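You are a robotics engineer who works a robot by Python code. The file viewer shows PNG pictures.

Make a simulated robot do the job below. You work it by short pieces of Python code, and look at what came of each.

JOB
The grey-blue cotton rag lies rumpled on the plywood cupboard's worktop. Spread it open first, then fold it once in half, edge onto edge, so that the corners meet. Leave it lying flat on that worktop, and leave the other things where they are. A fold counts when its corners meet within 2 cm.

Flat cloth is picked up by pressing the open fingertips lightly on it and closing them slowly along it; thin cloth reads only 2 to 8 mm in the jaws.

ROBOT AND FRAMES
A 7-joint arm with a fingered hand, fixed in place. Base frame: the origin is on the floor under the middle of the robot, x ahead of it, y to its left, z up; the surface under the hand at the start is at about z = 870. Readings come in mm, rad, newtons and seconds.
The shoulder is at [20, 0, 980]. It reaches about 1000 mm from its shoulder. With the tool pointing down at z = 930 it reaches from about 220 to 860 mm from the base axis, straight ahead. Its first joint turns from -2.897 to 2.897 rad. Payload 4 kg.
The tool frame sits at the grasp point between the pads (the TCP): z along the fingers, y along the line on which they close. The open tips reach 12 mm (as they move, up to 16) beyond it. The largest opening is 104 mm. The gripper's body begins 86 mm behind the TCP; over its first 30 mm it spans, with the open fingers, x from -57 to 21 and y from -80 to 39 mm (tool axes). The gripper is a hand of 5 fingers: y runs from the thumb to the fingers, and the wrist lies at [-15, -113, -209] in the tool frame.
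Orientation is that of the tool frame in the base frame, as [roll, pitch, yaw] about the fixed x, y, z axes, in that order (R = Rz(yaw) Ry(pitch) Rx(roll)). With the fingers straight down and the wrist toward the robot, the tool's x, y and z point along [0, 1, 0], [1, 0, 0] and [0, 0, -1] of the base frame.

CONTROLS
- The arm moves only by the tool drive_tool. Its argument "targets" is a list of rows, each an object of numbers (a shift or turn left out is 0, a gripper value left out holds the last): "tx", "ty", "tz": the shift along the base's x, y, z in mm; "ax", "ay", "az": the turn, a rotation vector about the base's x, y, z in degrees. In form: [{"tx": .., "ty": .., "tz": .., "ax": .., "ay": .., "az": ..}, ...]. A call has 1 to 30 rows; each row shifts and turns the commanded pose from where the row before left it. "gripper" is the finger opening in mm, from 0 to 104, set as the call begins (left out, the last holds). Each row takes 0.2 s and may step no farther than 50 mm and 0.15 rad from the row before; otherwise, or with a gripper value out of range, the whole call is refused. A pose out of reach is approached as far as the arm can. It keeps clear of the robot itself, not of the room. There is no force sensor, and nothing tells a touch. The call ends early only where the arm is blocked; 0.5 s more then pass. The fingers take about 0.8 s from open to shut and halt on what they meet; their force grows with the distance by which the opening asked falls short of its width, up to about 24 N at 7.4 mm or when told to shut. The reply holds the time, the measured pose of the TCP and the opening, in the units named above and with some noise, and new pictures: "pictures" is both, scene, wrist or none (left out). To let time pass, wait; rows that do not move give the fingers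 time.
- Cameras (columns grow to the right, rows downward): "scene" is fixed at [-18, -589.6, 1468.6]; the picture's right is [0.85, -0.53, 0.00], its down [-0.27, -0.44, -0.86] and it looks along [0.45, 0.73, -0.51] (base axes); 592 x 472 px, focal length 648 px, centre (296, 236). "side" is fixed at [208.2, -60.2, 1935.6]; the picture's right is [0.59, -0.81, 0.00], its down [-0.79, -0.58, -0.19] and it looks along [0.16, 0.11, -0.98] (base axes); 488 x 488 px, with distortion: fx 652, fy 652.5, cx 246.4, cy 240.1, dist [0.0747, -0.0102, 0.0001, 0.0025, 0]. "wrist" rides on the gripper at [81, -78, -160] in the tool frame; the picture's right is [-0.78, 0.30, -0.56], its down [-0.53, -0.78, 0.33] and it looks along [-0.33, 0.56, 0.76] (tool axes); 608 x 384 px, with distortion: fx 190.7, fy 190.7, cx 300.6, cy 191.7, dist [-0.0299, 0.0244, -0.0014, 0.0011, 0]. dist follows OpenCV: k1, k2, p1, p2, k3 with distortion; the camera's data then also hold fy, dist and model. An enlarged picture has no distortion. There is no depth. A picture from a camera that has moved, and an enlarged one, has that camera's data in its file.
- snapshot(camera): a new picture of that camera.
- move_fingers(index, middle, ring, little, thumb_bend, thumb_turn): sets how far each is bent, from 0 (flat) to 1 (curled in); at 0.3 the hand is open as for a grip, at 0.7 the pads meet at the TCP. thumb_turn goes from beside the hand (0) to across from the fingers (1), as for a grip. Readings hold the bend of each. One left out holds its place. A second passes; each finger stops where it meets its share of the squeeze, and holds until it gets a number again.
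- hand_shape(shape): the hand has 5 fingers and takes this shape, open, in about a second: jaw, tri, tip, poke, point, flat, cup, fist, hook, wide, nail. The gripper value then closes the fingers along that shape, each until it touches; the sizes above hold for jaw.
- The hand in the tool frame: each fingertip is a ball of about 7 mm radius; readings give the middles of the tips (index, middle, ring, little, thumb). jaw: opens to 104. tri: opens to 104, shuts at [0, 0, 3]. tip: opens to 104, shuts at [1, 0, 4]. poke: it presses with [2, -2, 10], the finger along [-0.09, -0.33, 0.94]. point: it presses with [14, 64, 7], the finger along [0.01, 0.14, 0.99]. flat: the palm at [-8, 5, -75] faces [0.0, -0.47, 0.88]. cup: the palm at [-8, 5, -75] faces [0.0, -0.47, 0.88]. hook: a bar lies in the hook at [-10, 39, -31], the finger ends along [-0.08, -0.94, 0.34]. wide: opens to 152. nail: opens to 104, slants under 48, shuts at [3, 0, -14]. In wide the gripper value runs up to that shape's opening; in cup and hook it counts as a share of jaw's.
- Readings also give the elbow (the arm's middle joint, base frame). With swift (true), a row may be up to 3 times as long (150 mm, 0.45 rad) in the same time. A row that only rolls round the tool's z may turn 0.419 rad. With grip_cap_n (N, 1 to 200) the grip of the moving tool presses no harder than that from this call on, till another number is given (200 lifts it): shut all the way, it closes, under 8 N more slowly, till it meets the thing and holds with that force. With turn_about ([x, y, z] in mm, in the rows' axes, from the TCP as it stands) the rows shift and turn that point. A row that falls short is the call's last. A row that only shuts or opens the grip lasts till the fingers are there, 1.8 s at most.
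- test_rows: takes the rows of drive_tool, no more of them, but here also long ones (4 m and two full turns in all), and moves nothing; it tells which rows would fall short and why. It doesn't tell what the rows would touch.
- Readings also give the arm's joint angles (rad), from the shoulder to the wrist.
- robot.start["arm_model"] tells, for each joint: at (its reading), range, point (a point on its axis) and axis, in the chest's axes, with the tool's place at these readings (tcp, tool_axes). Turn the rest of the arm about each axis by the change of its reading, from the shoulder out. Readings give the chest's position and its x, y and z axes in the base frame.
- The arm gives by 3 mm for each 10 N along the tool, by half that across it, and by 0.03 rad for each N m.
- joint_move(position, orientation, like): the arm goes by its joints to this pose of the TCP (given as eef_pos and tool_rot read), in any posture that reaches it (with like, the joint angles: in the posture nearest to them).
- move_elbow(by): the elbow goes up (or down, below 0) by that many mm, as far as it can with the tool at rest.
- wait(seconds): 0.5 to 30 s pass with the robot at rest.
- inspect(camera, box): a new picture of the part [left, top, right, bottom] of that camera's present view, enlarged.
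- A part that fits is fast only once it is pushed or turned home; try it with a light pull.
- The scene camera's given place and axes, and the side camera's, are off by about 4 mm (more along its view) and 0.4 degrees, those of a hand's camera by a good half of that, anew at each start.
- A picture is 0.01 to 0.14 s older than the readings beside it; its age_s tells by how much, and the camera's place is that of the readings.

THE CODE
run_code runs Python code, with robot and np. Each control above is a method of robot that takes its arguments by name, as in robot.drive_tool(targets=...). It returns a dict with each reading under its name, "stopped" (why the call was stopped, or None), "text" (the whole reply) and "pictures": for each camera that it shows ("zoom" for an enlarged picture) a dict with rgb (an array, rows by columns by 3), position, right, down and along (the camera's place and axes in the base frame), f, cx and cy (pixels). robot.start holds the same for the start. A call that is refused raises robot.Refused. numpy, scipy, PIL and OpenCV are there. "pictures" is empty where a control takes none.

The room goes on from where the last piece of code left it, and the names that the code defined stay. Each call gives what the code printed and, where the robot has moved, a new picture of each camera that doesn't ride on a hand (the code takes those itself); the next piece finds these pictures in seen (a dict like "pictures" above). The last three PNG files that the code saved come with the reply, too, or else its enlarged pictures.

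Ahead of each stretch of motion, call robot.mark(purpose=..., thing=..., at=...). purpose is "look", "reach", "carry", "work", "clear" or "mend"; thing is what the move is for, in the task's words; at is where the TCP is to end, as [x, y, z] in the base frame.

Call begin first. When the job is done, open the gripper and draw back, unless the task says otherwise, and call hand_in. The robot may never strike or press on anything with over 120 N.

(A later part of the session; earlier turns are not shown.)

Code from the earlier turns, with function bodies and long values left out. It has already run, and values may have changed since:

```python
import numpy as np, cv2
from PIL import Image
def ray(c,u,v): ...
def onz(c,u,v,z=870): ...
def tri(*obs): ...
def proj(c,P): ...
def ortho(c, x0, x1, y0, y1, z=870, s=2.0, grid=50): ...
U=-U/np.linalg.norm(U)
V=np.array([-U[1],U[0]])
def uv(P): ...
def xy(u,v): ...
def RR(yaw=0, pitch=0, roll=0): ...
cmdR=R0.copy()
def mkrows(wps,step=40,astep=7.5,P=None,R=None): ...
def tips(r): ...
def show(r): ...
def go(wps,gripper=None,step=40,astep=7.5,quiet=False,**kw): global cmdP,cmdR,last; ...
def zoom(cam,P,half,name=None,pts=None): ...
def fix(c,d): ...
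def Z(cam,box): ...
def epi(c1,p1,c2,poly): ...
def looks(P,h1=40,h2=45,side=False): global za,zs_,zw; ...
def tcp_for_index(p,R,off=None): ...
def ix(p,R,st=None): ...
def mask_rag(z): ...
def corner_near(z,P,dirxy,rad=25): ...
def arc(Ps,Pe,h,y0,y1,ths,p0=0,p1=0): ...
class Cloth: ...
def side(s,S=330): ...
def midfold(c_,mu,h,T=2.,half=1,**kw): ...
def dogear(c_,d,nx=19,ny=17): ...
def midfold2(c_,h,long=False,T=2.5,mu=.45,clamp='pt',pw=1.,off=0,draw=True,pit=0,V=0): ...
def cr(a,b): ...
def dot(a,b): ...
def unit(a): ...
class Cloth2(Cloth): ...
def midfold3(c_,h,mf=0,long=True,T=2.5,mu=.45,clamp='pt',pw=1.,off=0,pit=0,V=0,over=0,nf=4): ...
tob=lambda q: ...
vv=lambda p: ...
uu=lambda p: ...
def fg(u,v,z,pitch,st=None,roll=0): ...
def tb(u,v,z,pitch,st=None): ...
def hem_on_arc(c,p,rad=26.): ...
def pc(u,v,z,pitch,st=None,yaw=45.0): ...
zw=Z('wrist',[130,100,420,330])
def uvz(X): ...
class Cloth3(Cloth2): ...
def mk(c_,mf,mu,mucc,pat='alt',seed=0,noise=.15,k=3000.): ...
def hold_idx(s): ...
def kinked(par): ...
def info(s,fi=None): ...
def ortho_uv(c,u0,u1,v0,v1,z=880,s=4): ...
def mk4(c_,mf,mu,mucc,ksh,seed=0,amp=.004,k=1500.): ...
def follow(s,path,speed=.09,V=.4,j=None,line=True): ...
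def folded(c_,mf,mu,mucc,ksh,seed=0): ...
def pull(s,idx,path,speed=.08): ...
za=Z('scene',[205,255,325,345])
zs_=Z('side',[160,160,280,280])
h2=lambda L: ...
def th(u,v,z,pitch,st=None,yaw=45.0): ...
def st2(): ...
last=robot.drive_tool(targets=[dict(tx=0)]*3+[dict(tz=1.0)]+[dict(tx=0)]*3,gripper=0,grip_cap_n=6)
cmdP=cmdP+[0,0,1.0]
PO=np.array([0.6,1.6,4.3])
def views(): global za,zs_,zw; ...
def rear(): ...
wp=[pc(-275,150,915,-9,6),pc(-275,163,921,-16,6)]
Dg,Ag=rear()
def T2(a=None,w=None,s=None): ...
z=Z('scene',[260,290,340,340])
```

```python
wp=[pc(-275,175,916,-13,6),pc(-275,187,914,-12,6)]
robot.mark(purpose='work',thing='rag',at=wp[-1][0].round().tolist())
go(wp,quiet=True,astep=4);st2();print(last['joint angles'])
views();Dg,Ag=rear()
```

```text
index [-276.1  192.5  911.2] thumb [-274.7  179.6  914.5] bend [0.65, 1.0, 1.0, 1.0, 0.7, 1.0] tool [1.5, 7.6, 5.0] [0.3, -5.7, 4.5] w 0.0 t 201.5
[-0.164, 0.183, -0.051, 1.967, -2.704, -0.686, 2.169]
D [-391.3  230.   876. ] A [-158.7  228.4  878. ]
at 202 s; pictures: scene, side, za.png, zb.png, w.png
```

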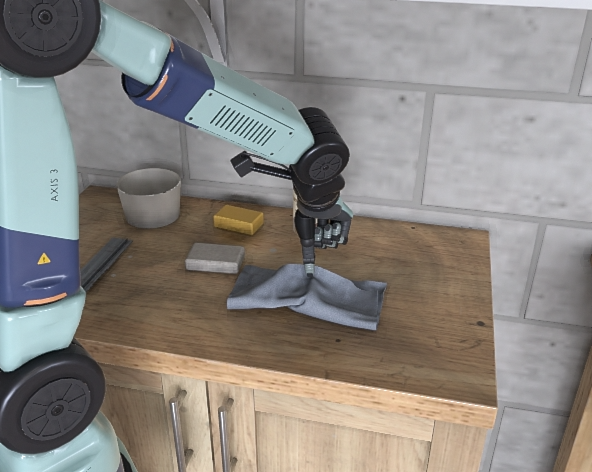

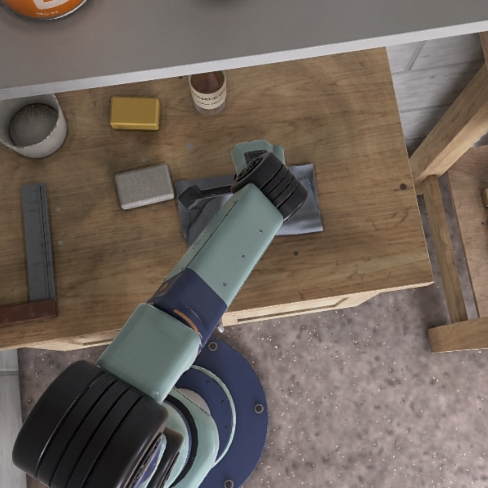

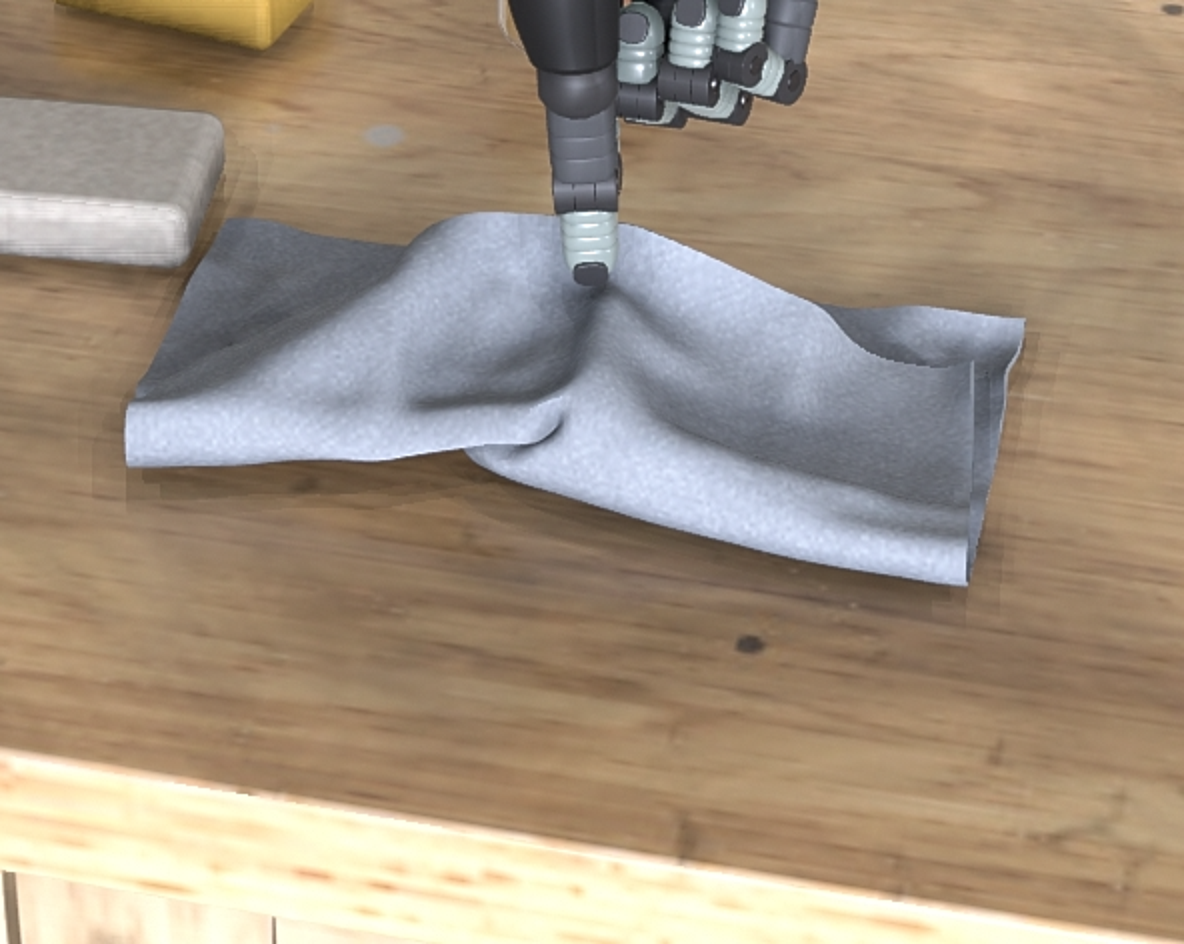

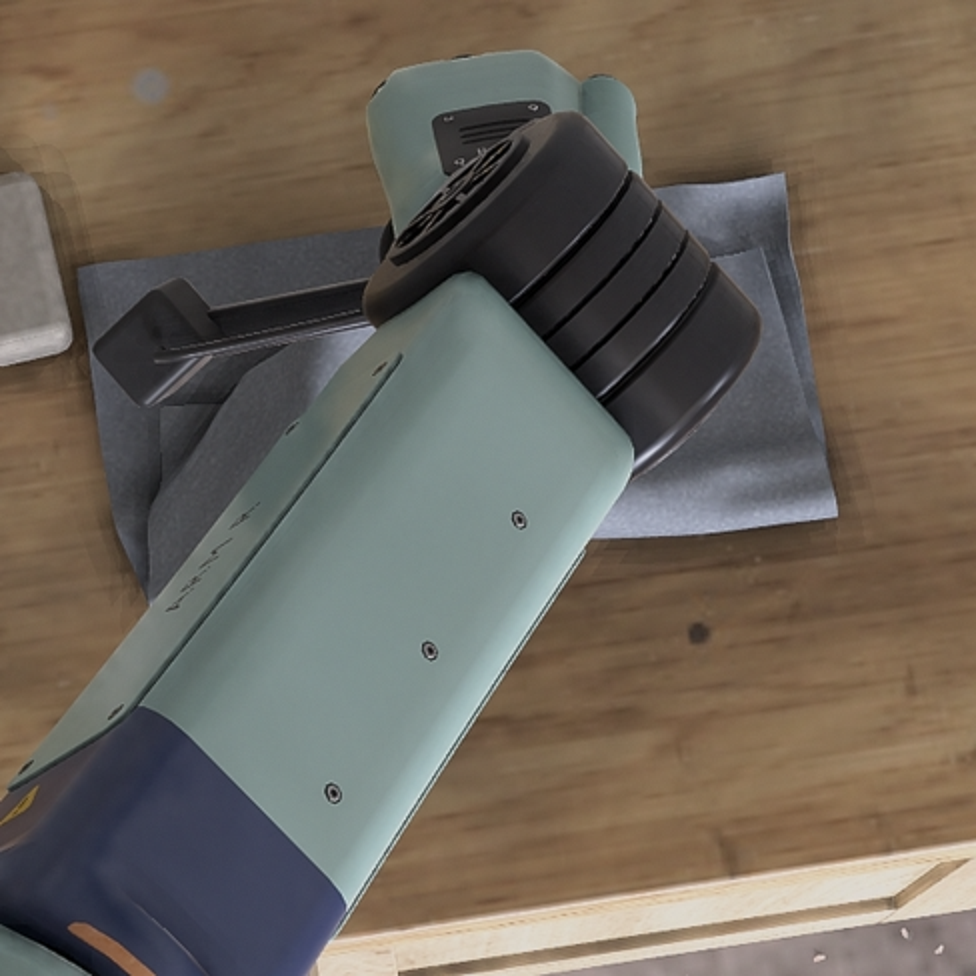

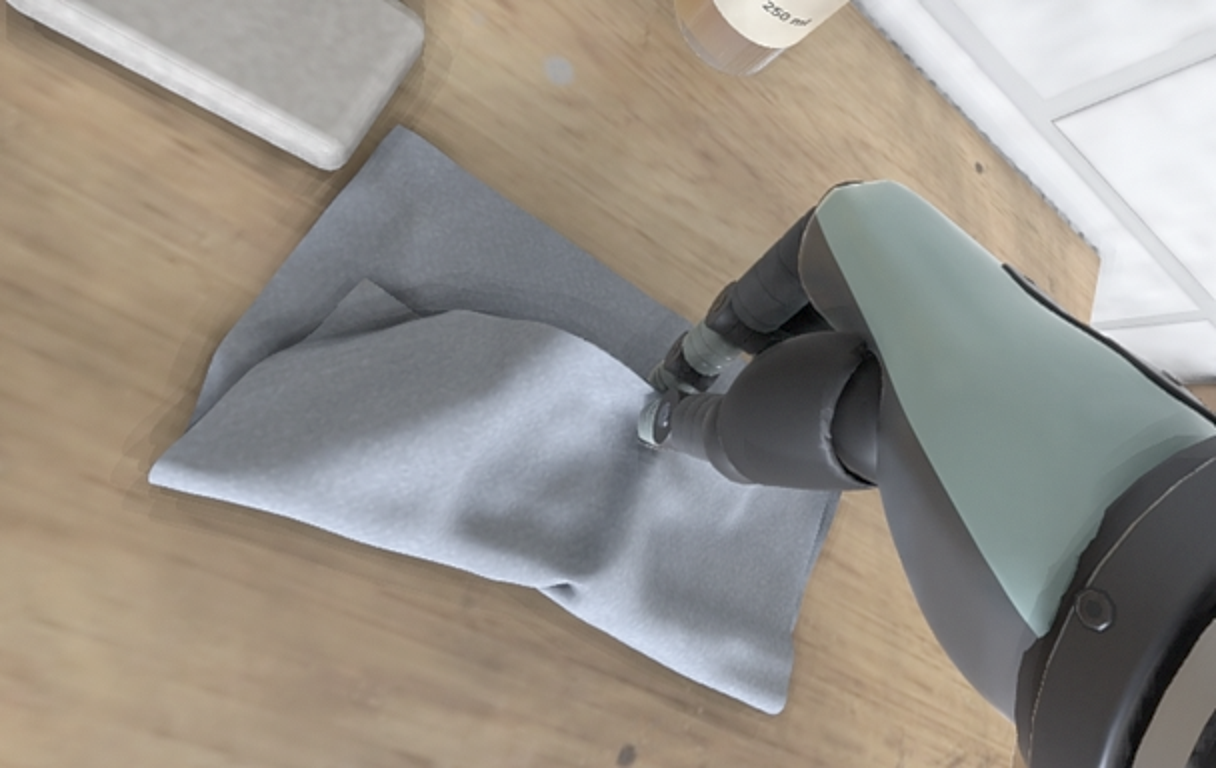

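```python
print('L',T2((127,465),(150,482)),T2((128,406),(155,466)))
print('R',T2((967,583),(779,713),(837,516)))
print('kink',T2((565,400),(573,583)),T2((467,448),(538,589)))
print('C',T2(None,(365,279),(161,406)))
print('B',T2((973,361),None,(763,248)))
hs=[(200/2,370/2),(260/2,345/2),(330/2,305/2),(410/2,247/2),(440/2,220/2),(480/2,211/2),(555/2,215/2)]
for p in [(420,316),(465,309),(540,321),(590,342),(645,378)]:
    X,e=epi(zw,(p[0]/2,p[1]/2),za,hs);print(p,np.round(uvz(X),1),e)
z=Z('scene',[215,255,315,325]);Image.fromarray((255*(z['rgb']/255.)**0.8).astype(np.uint8)).resize((1184,944),Image.BICUBIC).save('k.png')
```

```text
L (array([-383.2,  106.5,  877.6]), [0.1, 0.1]) (array([-383.2,  112.5,  892.6]), [0.7, 0.7])
R (array([-159.7,  114.4,  875.3]), [0.2, 0.9, 0.8])
kink (array([-271.3,  129.3,  901.3]), [2.5, 2.5]) (array([-286.5,  119.5,  894.2]), [6.6, 6.6])
C (array([-370.1,  174.5,  902.8]), [0.0, 0.0])
B (array([-170.3,  204.4,  880.3]), [0.5, 0.5])
(420, 316) [-352.7  176.3  883.7] [0.0, 0.0]
(465, 309) [-343.   184.3  889. ] [0.1, 0.1]
(540, 321) [-323.9  189.4  906.6] [0.0, 0.0]
(590, 342) [-309.6  189.6  916.5] [0.0, 0.0]
(645, 378) [-290.1  188.2  920. ] [0.0, 0.0]
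at 202 s; pictures: k.png
```

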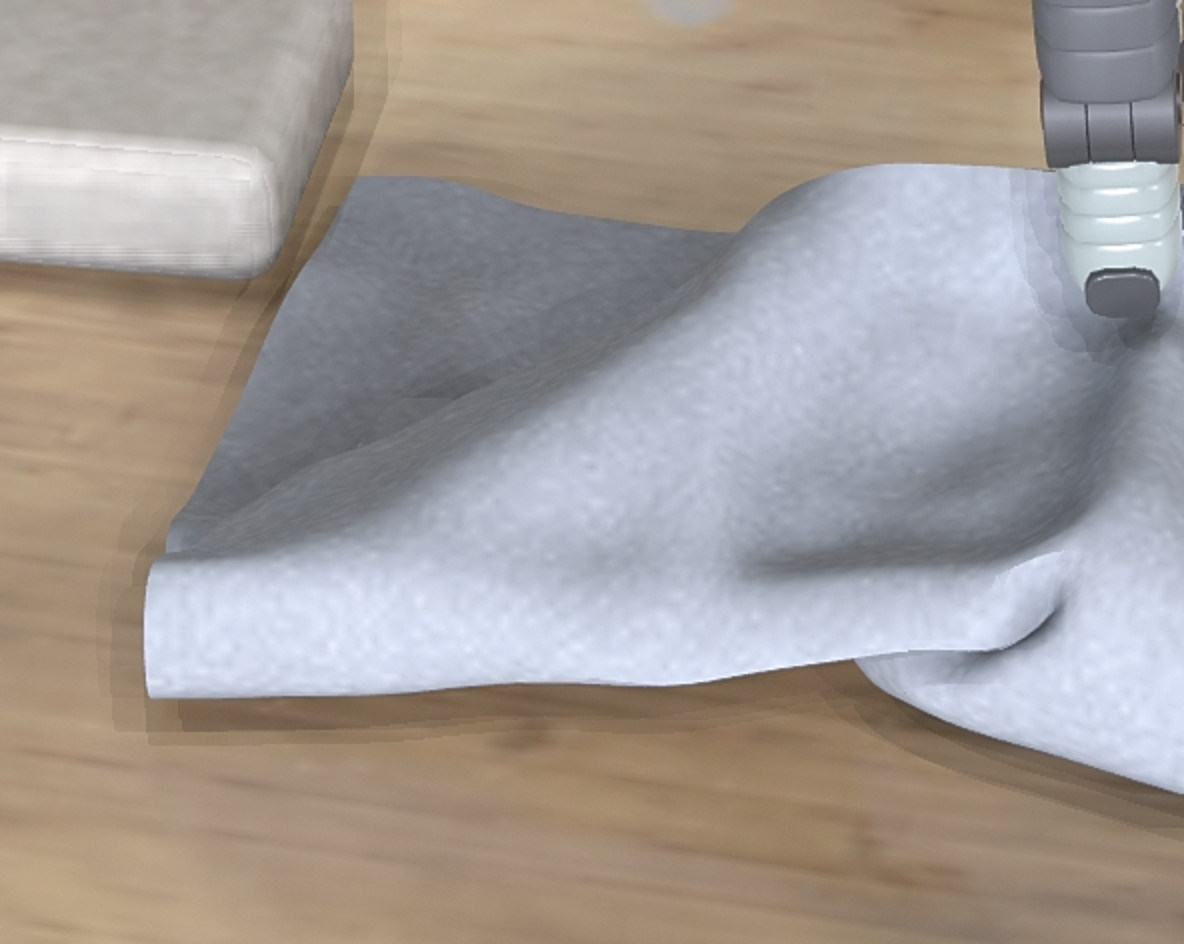

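```python
wp=[pc(-271,178,936,-12,8)]
robot.mark(purpose='mend',thing='rag',at=wp[-1][0].round().tolist())
go(wp,quiet=True,astep=4);st2();print(last['joint angles'])
views();Dg,Ag=rear()
```

```text
index [-270.5  185.   933.6] thumb [-269.2  172.1  936.9] bend [0.65, 1.0, 1.0, 1.0, 0.7, 1.0] tool [1.5, 7.6, 5.0] [0.3, -5.7, 4.5] w 0.0 t 202.8
[-0.155, 0.141, -0.068, 1.948, -2.723, -0.749, 2.176]
D [-391.3  230.   876. ] A [-158.7  228.4  878. ]
at 203 s; pictures: scene, side, za.png, zb.png, w.png
```

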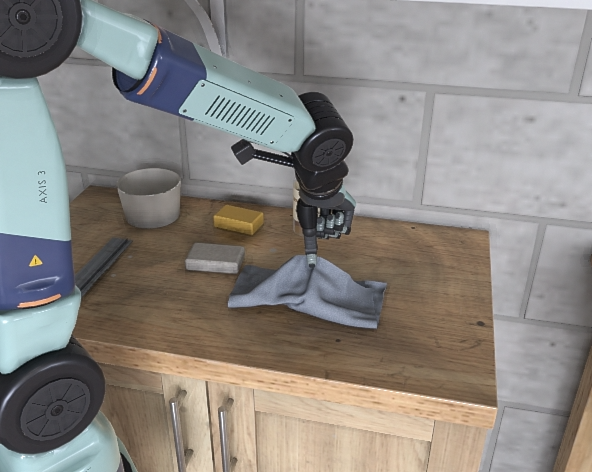

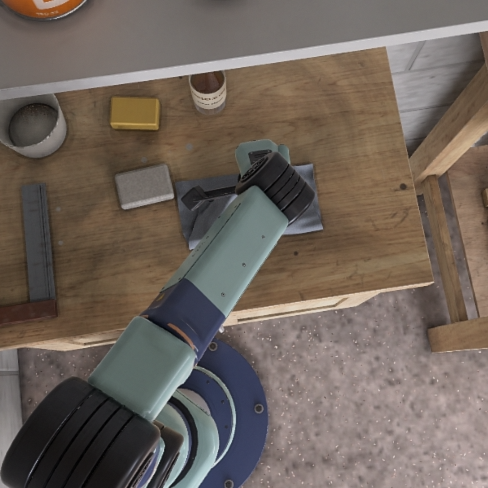

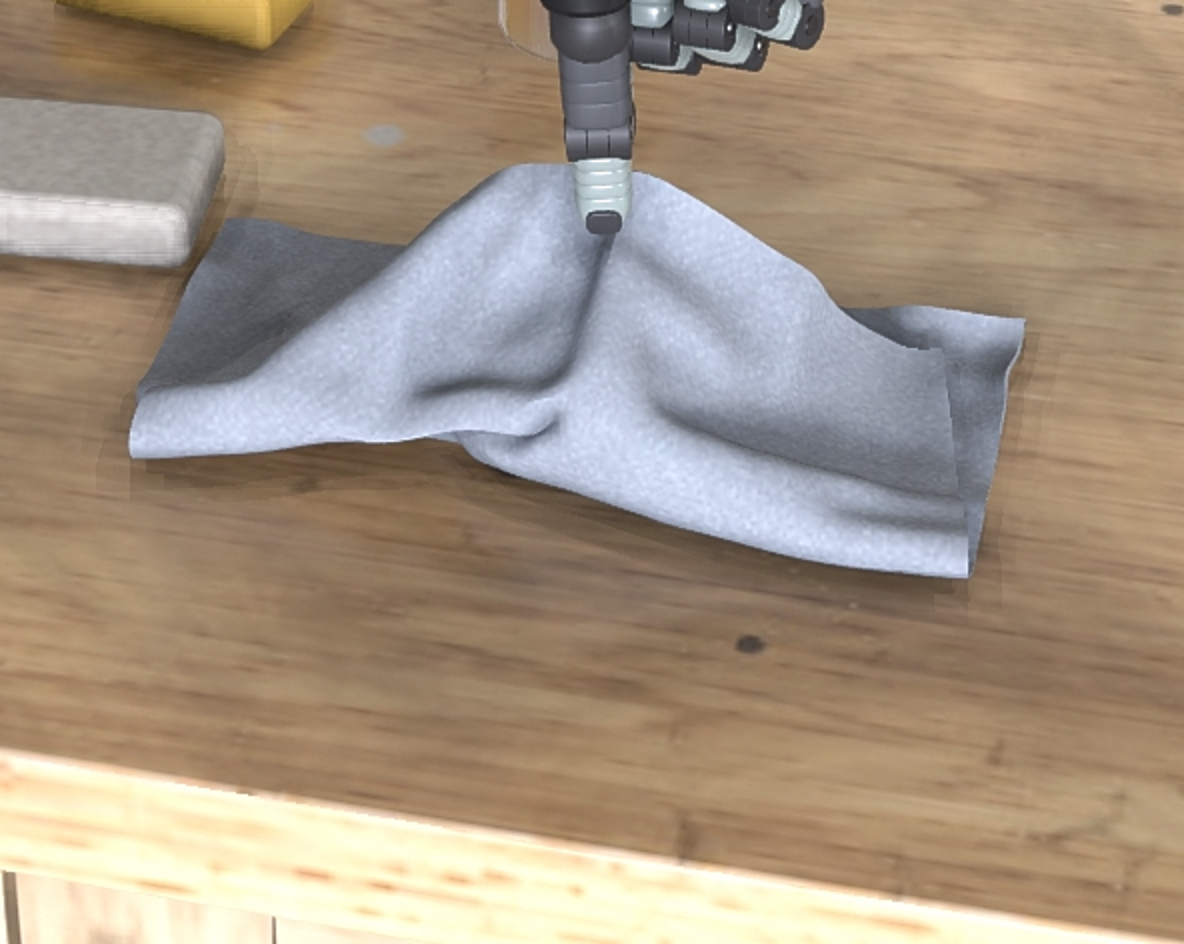

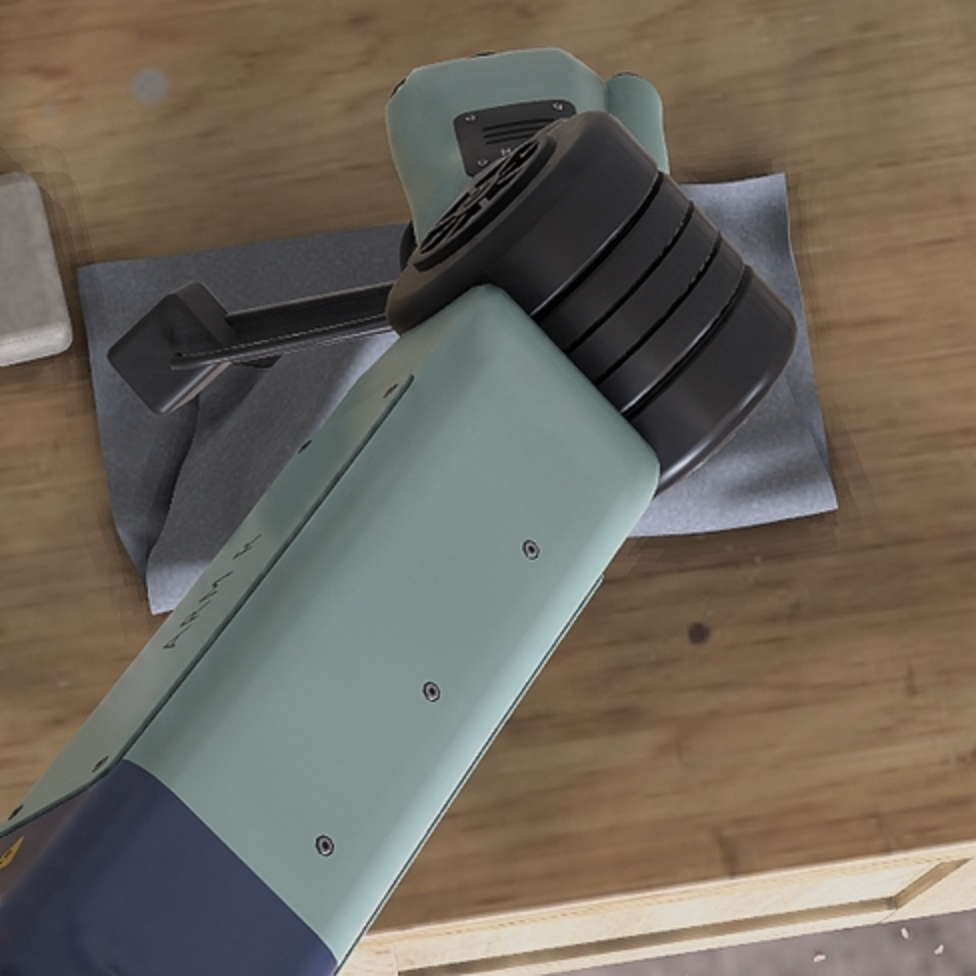

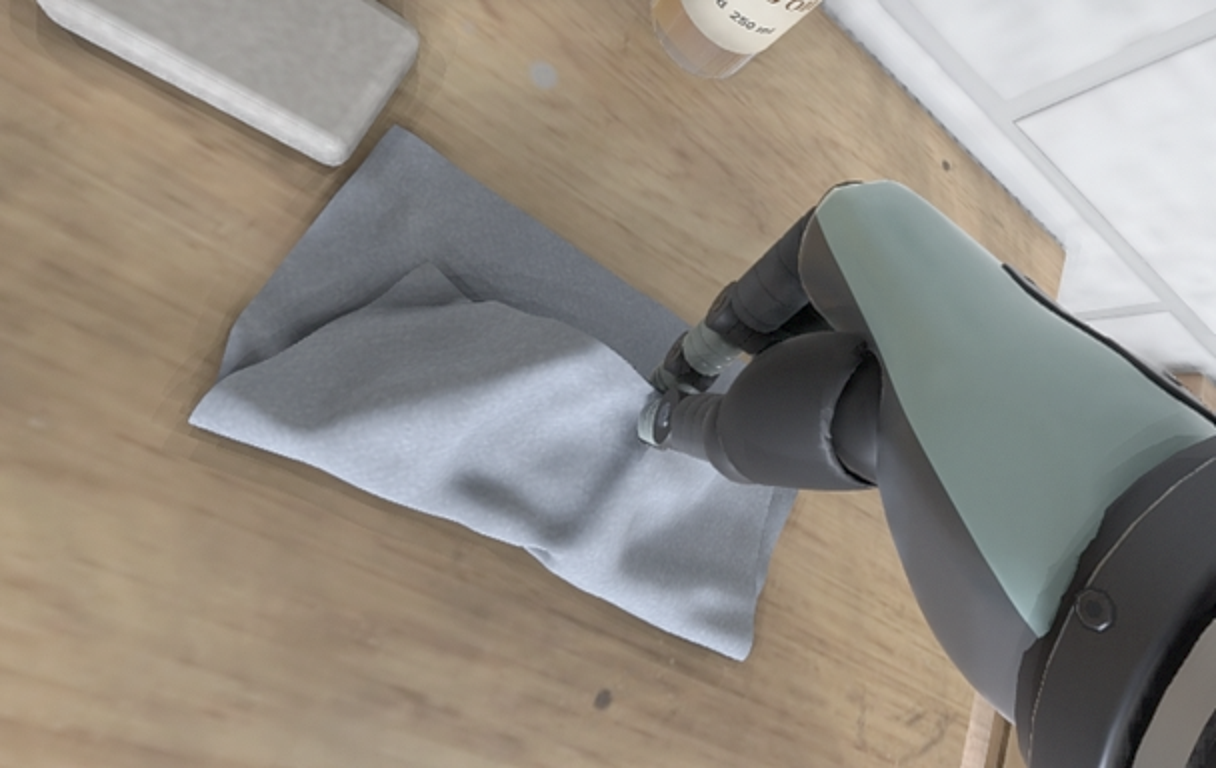

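```python
print('L',T2((131,456),(190,423),(150,613)),'R',T2((969,576),(744,659),(836,508)))
print('C',[np.round(uvz(onz(zw,429/2,261/2,z)),1) for z in (876,882)],'B',[np.round(uvz(onz(za,941/2,349/2,z)),1) for z in (878,884)])
wp=[pc(-270,200,934,-12,6)]
robot.mark(purpose='work',thing='rag',at=wp[-1][0].round().tolist())
go(wp,quiet=True,astep=4);st2();print(last['joint angles'])
views();Dg,Ag=rear()
```

```text
L (array([-383.5,  112.2,  877.1]), [0.6, 1.3, 1.7]) R (array([-160. ,  116.3,  875.5]), [0.5, 0.5, 0.1])
C [array([-355.8,  190.7,  876. ]), array([-355.7,  189.3,  882. ])] B [array([-180.5,  210.9,  878. ]), array([-179.7,  202.4,  884. ])]
index [-268.4  206.2  930.7] thumb [-267.   193.4  934. ] bend [0.65, 1.0, 1.0, 1.0, 0.7, 1.0] tool [1.5, 7.6, 5.0] [0.3, -5.7, 4.5] w 0.0 t 204.4
[-0.178, 0.19, -0.061, 1.899, -2.733, -0.74, 2.215]
D [-391.3  230.   876. ] A [-158.7  228.4  878. ]
at 205 s; pictures: scene, side, za.png, zb.png, w.png
```

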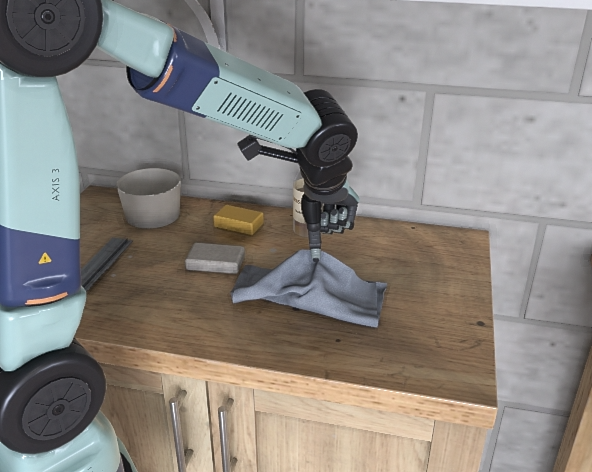

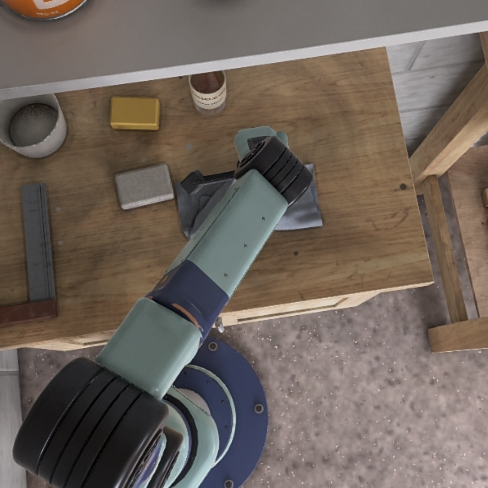

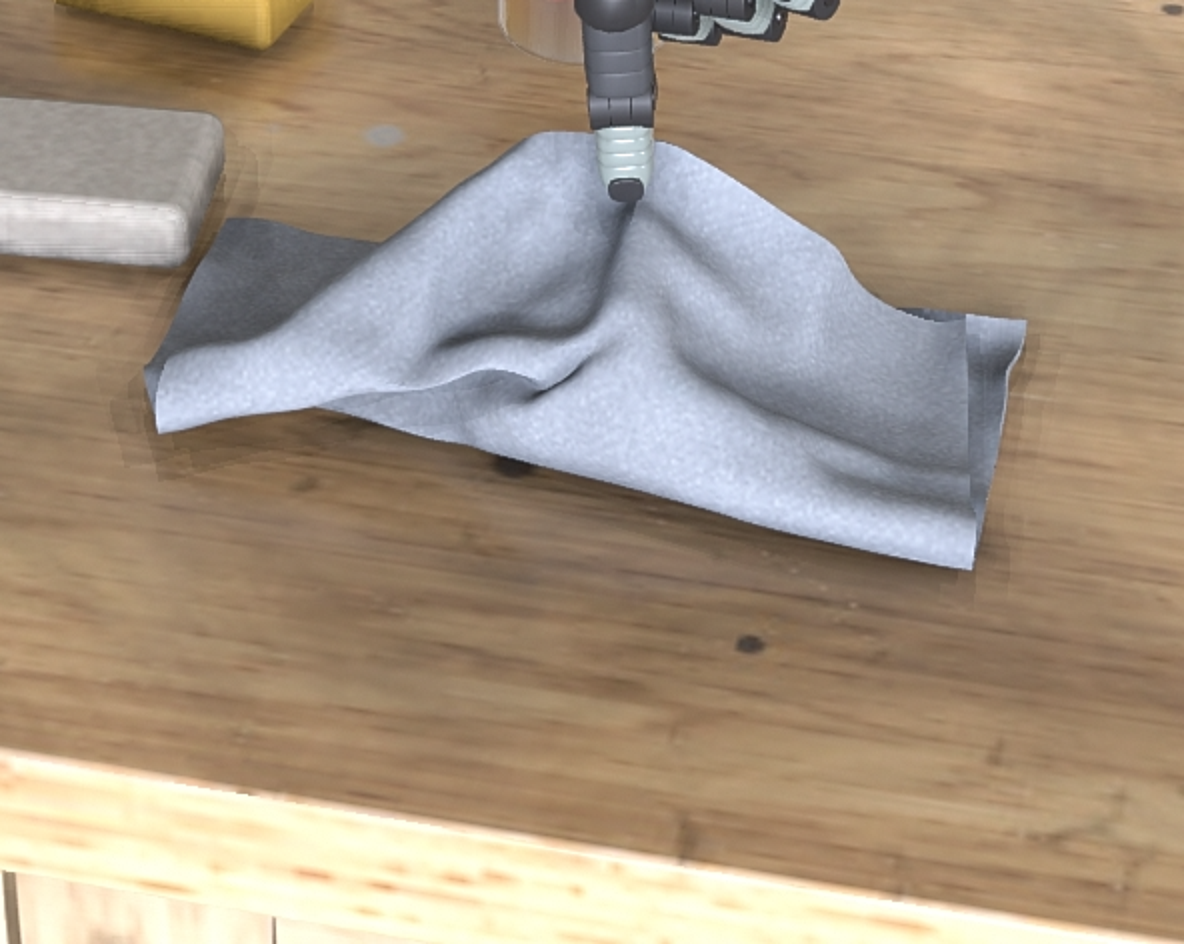

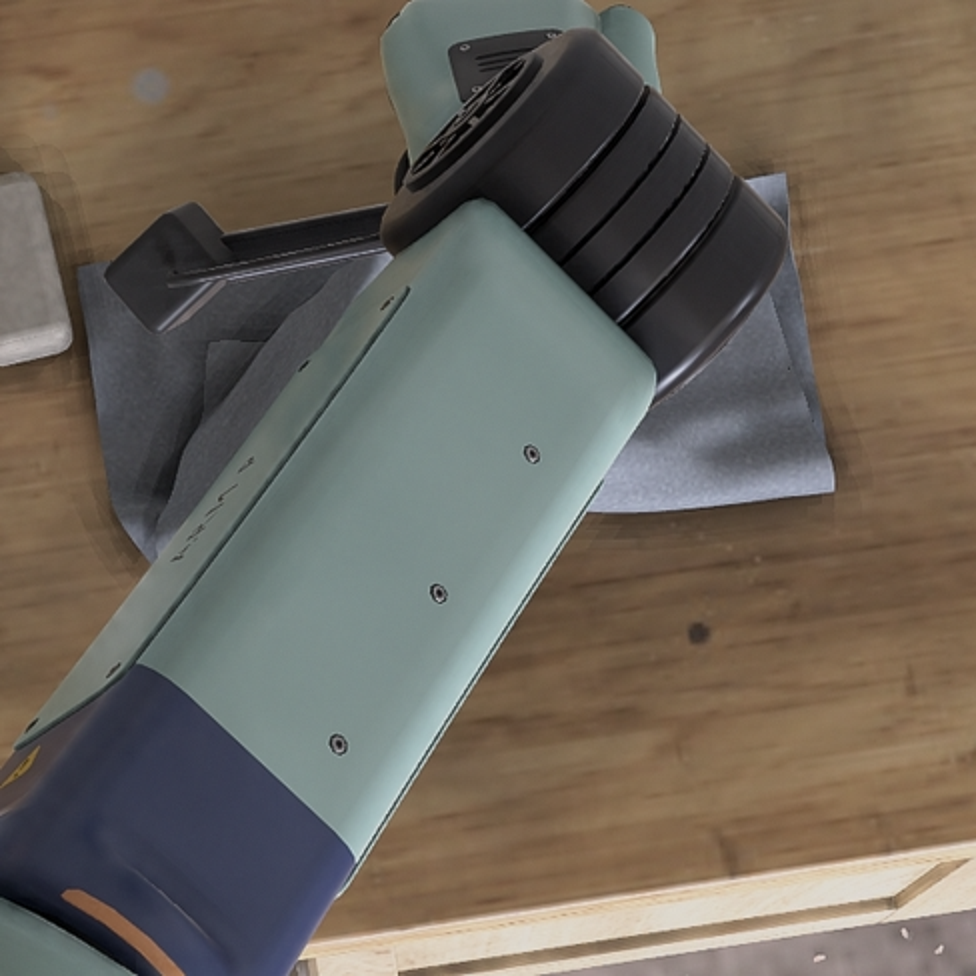

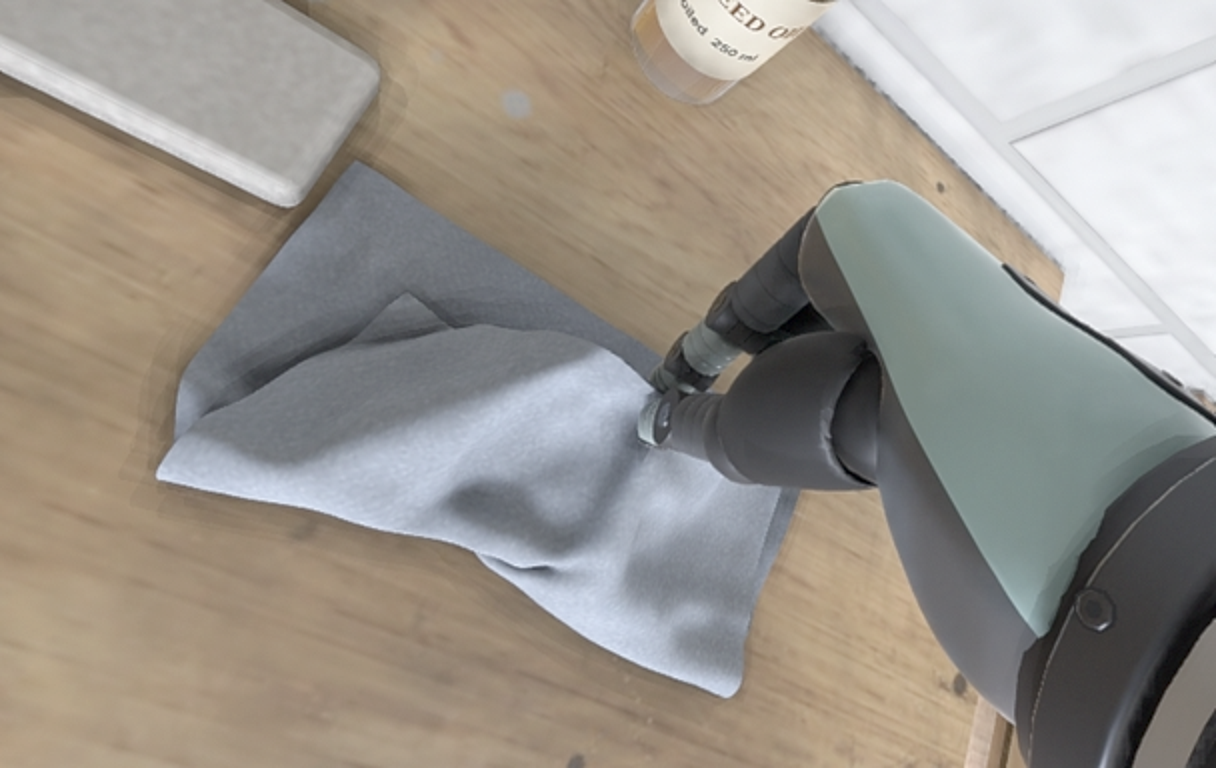

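```python
print('L',T2((158,432),(158,478)),'R',T2((973,569),(730,697),(833,491)))
print('C',[np.round(uvz(onz(zw,407/2,293/2,z)),1) for z in (876,882)],'B',[np.round(uvz(onz(za,967/2,315/2,z)),1) for z in (878,884)])
wp=[pc(-273,210,918,-12,6),pc(-275,216,903,-12,6)]
robot.mark(purpose='work',thing='rag',at=wp[-1][0].round().tolist())
go(wp,quiet=True,astep=4);st2();print(last['joint angles'])
views()
```

```text
L (array([-378. ,  118.2,  881. ]), [0.2, 0.2]) R (array([-159.5,  122.9,  872.5]), [0.4, 0.3, 0.3])
C [array([-353.6,  198.1,  876. ]), array([-353.5,  197.1,  882. ])] B [array([-175.8,  229.1,  878. ]), array([-175. ,  220.4,  884. ])]
index [-275.1  223.1  900.1] thumb [-273.8  210.2  903.4] bend [0.65, 1.0, 1.0, 1.0, 0.7, 1.0] tool [1.5, 7.6, 5.0] [0.3, -5.7, 4.5] w 0.0 t 206.9
[-0.155, 0.258, 0.003, 1.906, -2.73, -0.654, 2.224]
at 207 s; pictures: scene, side, za.png, zb.png, w.png
```

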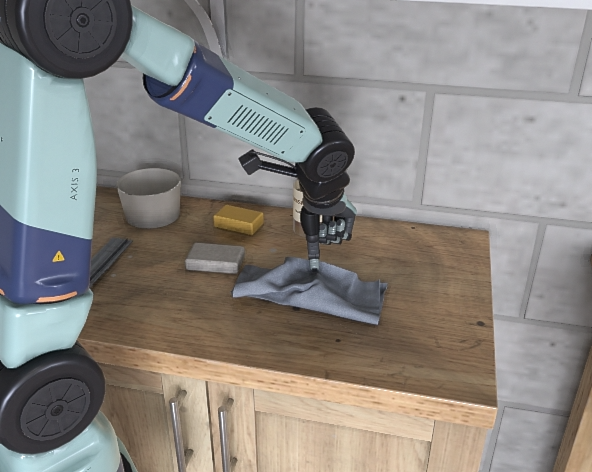

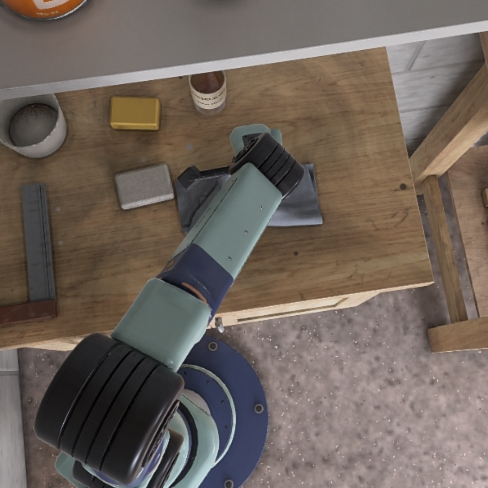

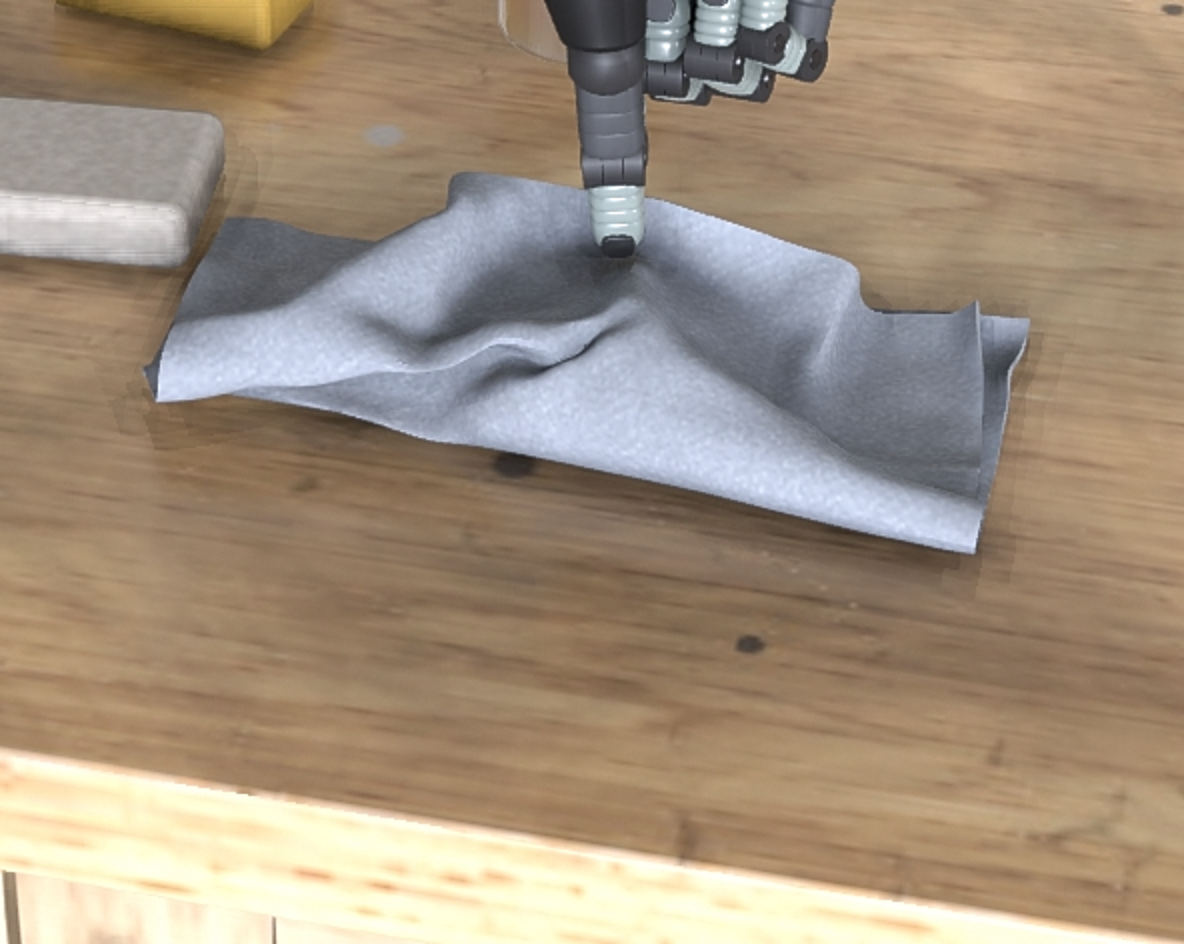

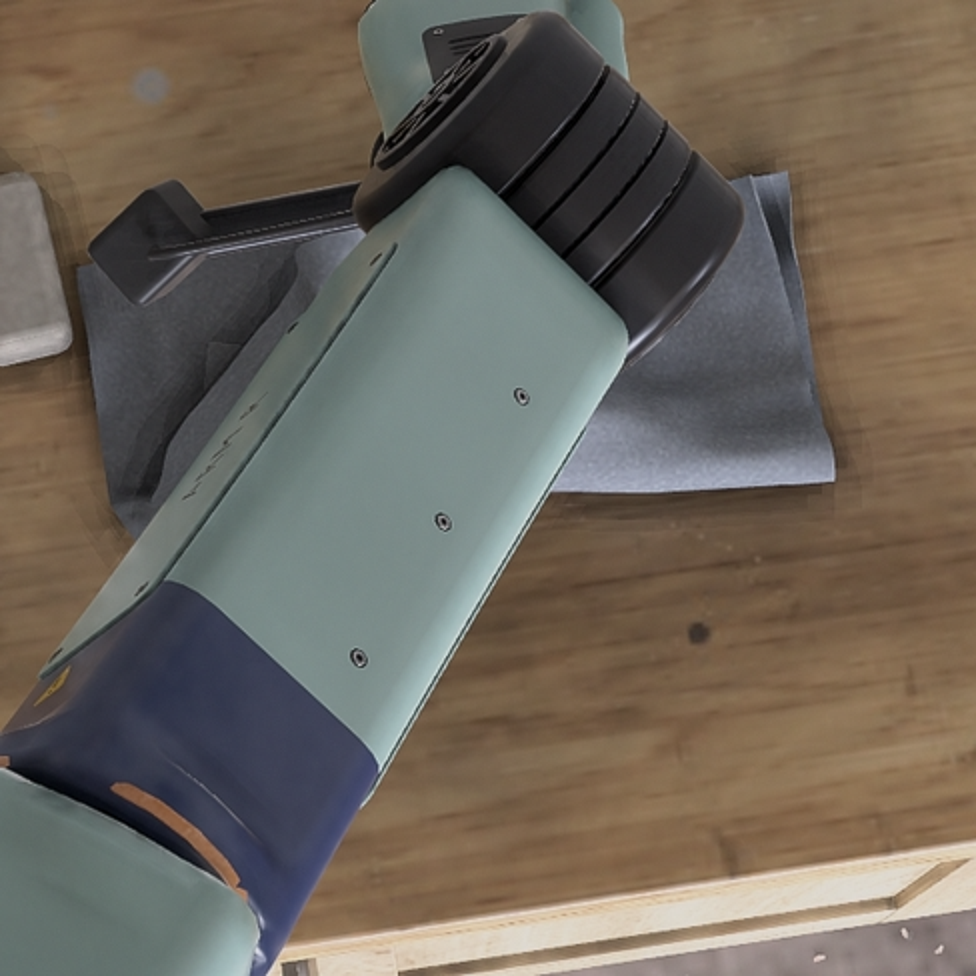

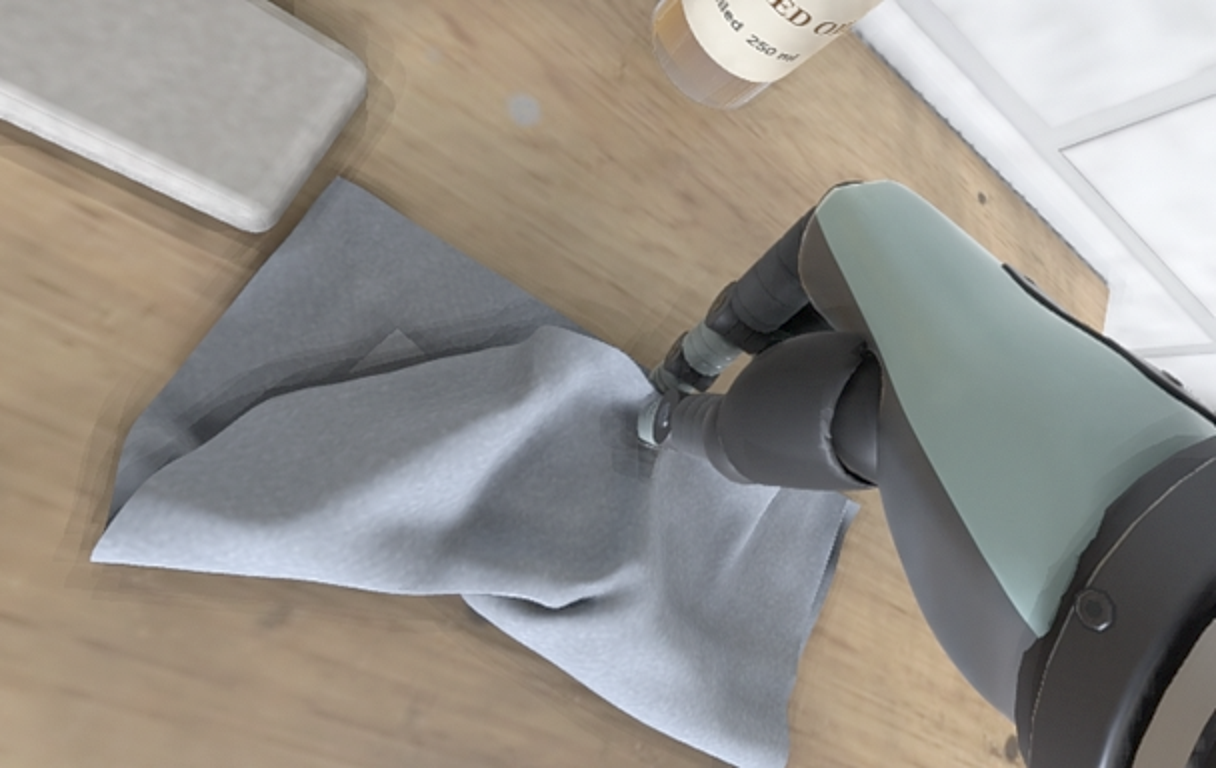

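```python
print('B',T2((976,301),(846,501),(754,173)),'A',T2((1029,319),(859,507),(789,172)))
wp=[pc(-275,219,897,-12,6)]
robot.mark(purpose='work',thing='rag',at=wp[-1][0].round().tolist())
go(wp,quiet=True)
wp=[pc(-275,223,897,-12),pc(-275,227,899,-12),pc(-275,230,903,-12),pc(-275,231,925,-10,12),pc(-290,215,945,0,20,yaw=70),pc(-300,200,950,4,20,yaw=110)]
rows,_,_=mkrows(wp);print(robot.test_rows(targets=rows)['text'])
robot.mark(purpose='clear',thing='rag',at=wp[-1][0].round().tolist())
go([(cmdP,None)]*2+wp[:3],gripper=24,grip_cap_n=15,quiet=True);st2()
views()
```

```text
B (array([-172.1,  227.8,  882.5]), [2.0, 3.4, 3.5]) A (array([-158.5,  229.6,  876.6]), [2.2, 3.2, 1.9])
every row is in reach
fingertips at the last pose, as now bent (base frame): [[432.0, 135.0, 948.0], [447.0, 126.0, 1012.0], [463.0, 128.0, 1018.0], [475.0, 132.0, 1023.0], [439.0, 124.0, 949.0]]
index [-273.2  247.7  897.4] thumb [-272.1  210.2  906.8] bend [0.6, 0.93, 0.95, 0.96, 0.61, 1.0] tool [-0.1, 18.8, 4.4] [-0.7, -19.8, 3.0] w 25.1 t 210.6
at 211 s; pictures: scene, side, za.png, zb.png, w.png
```

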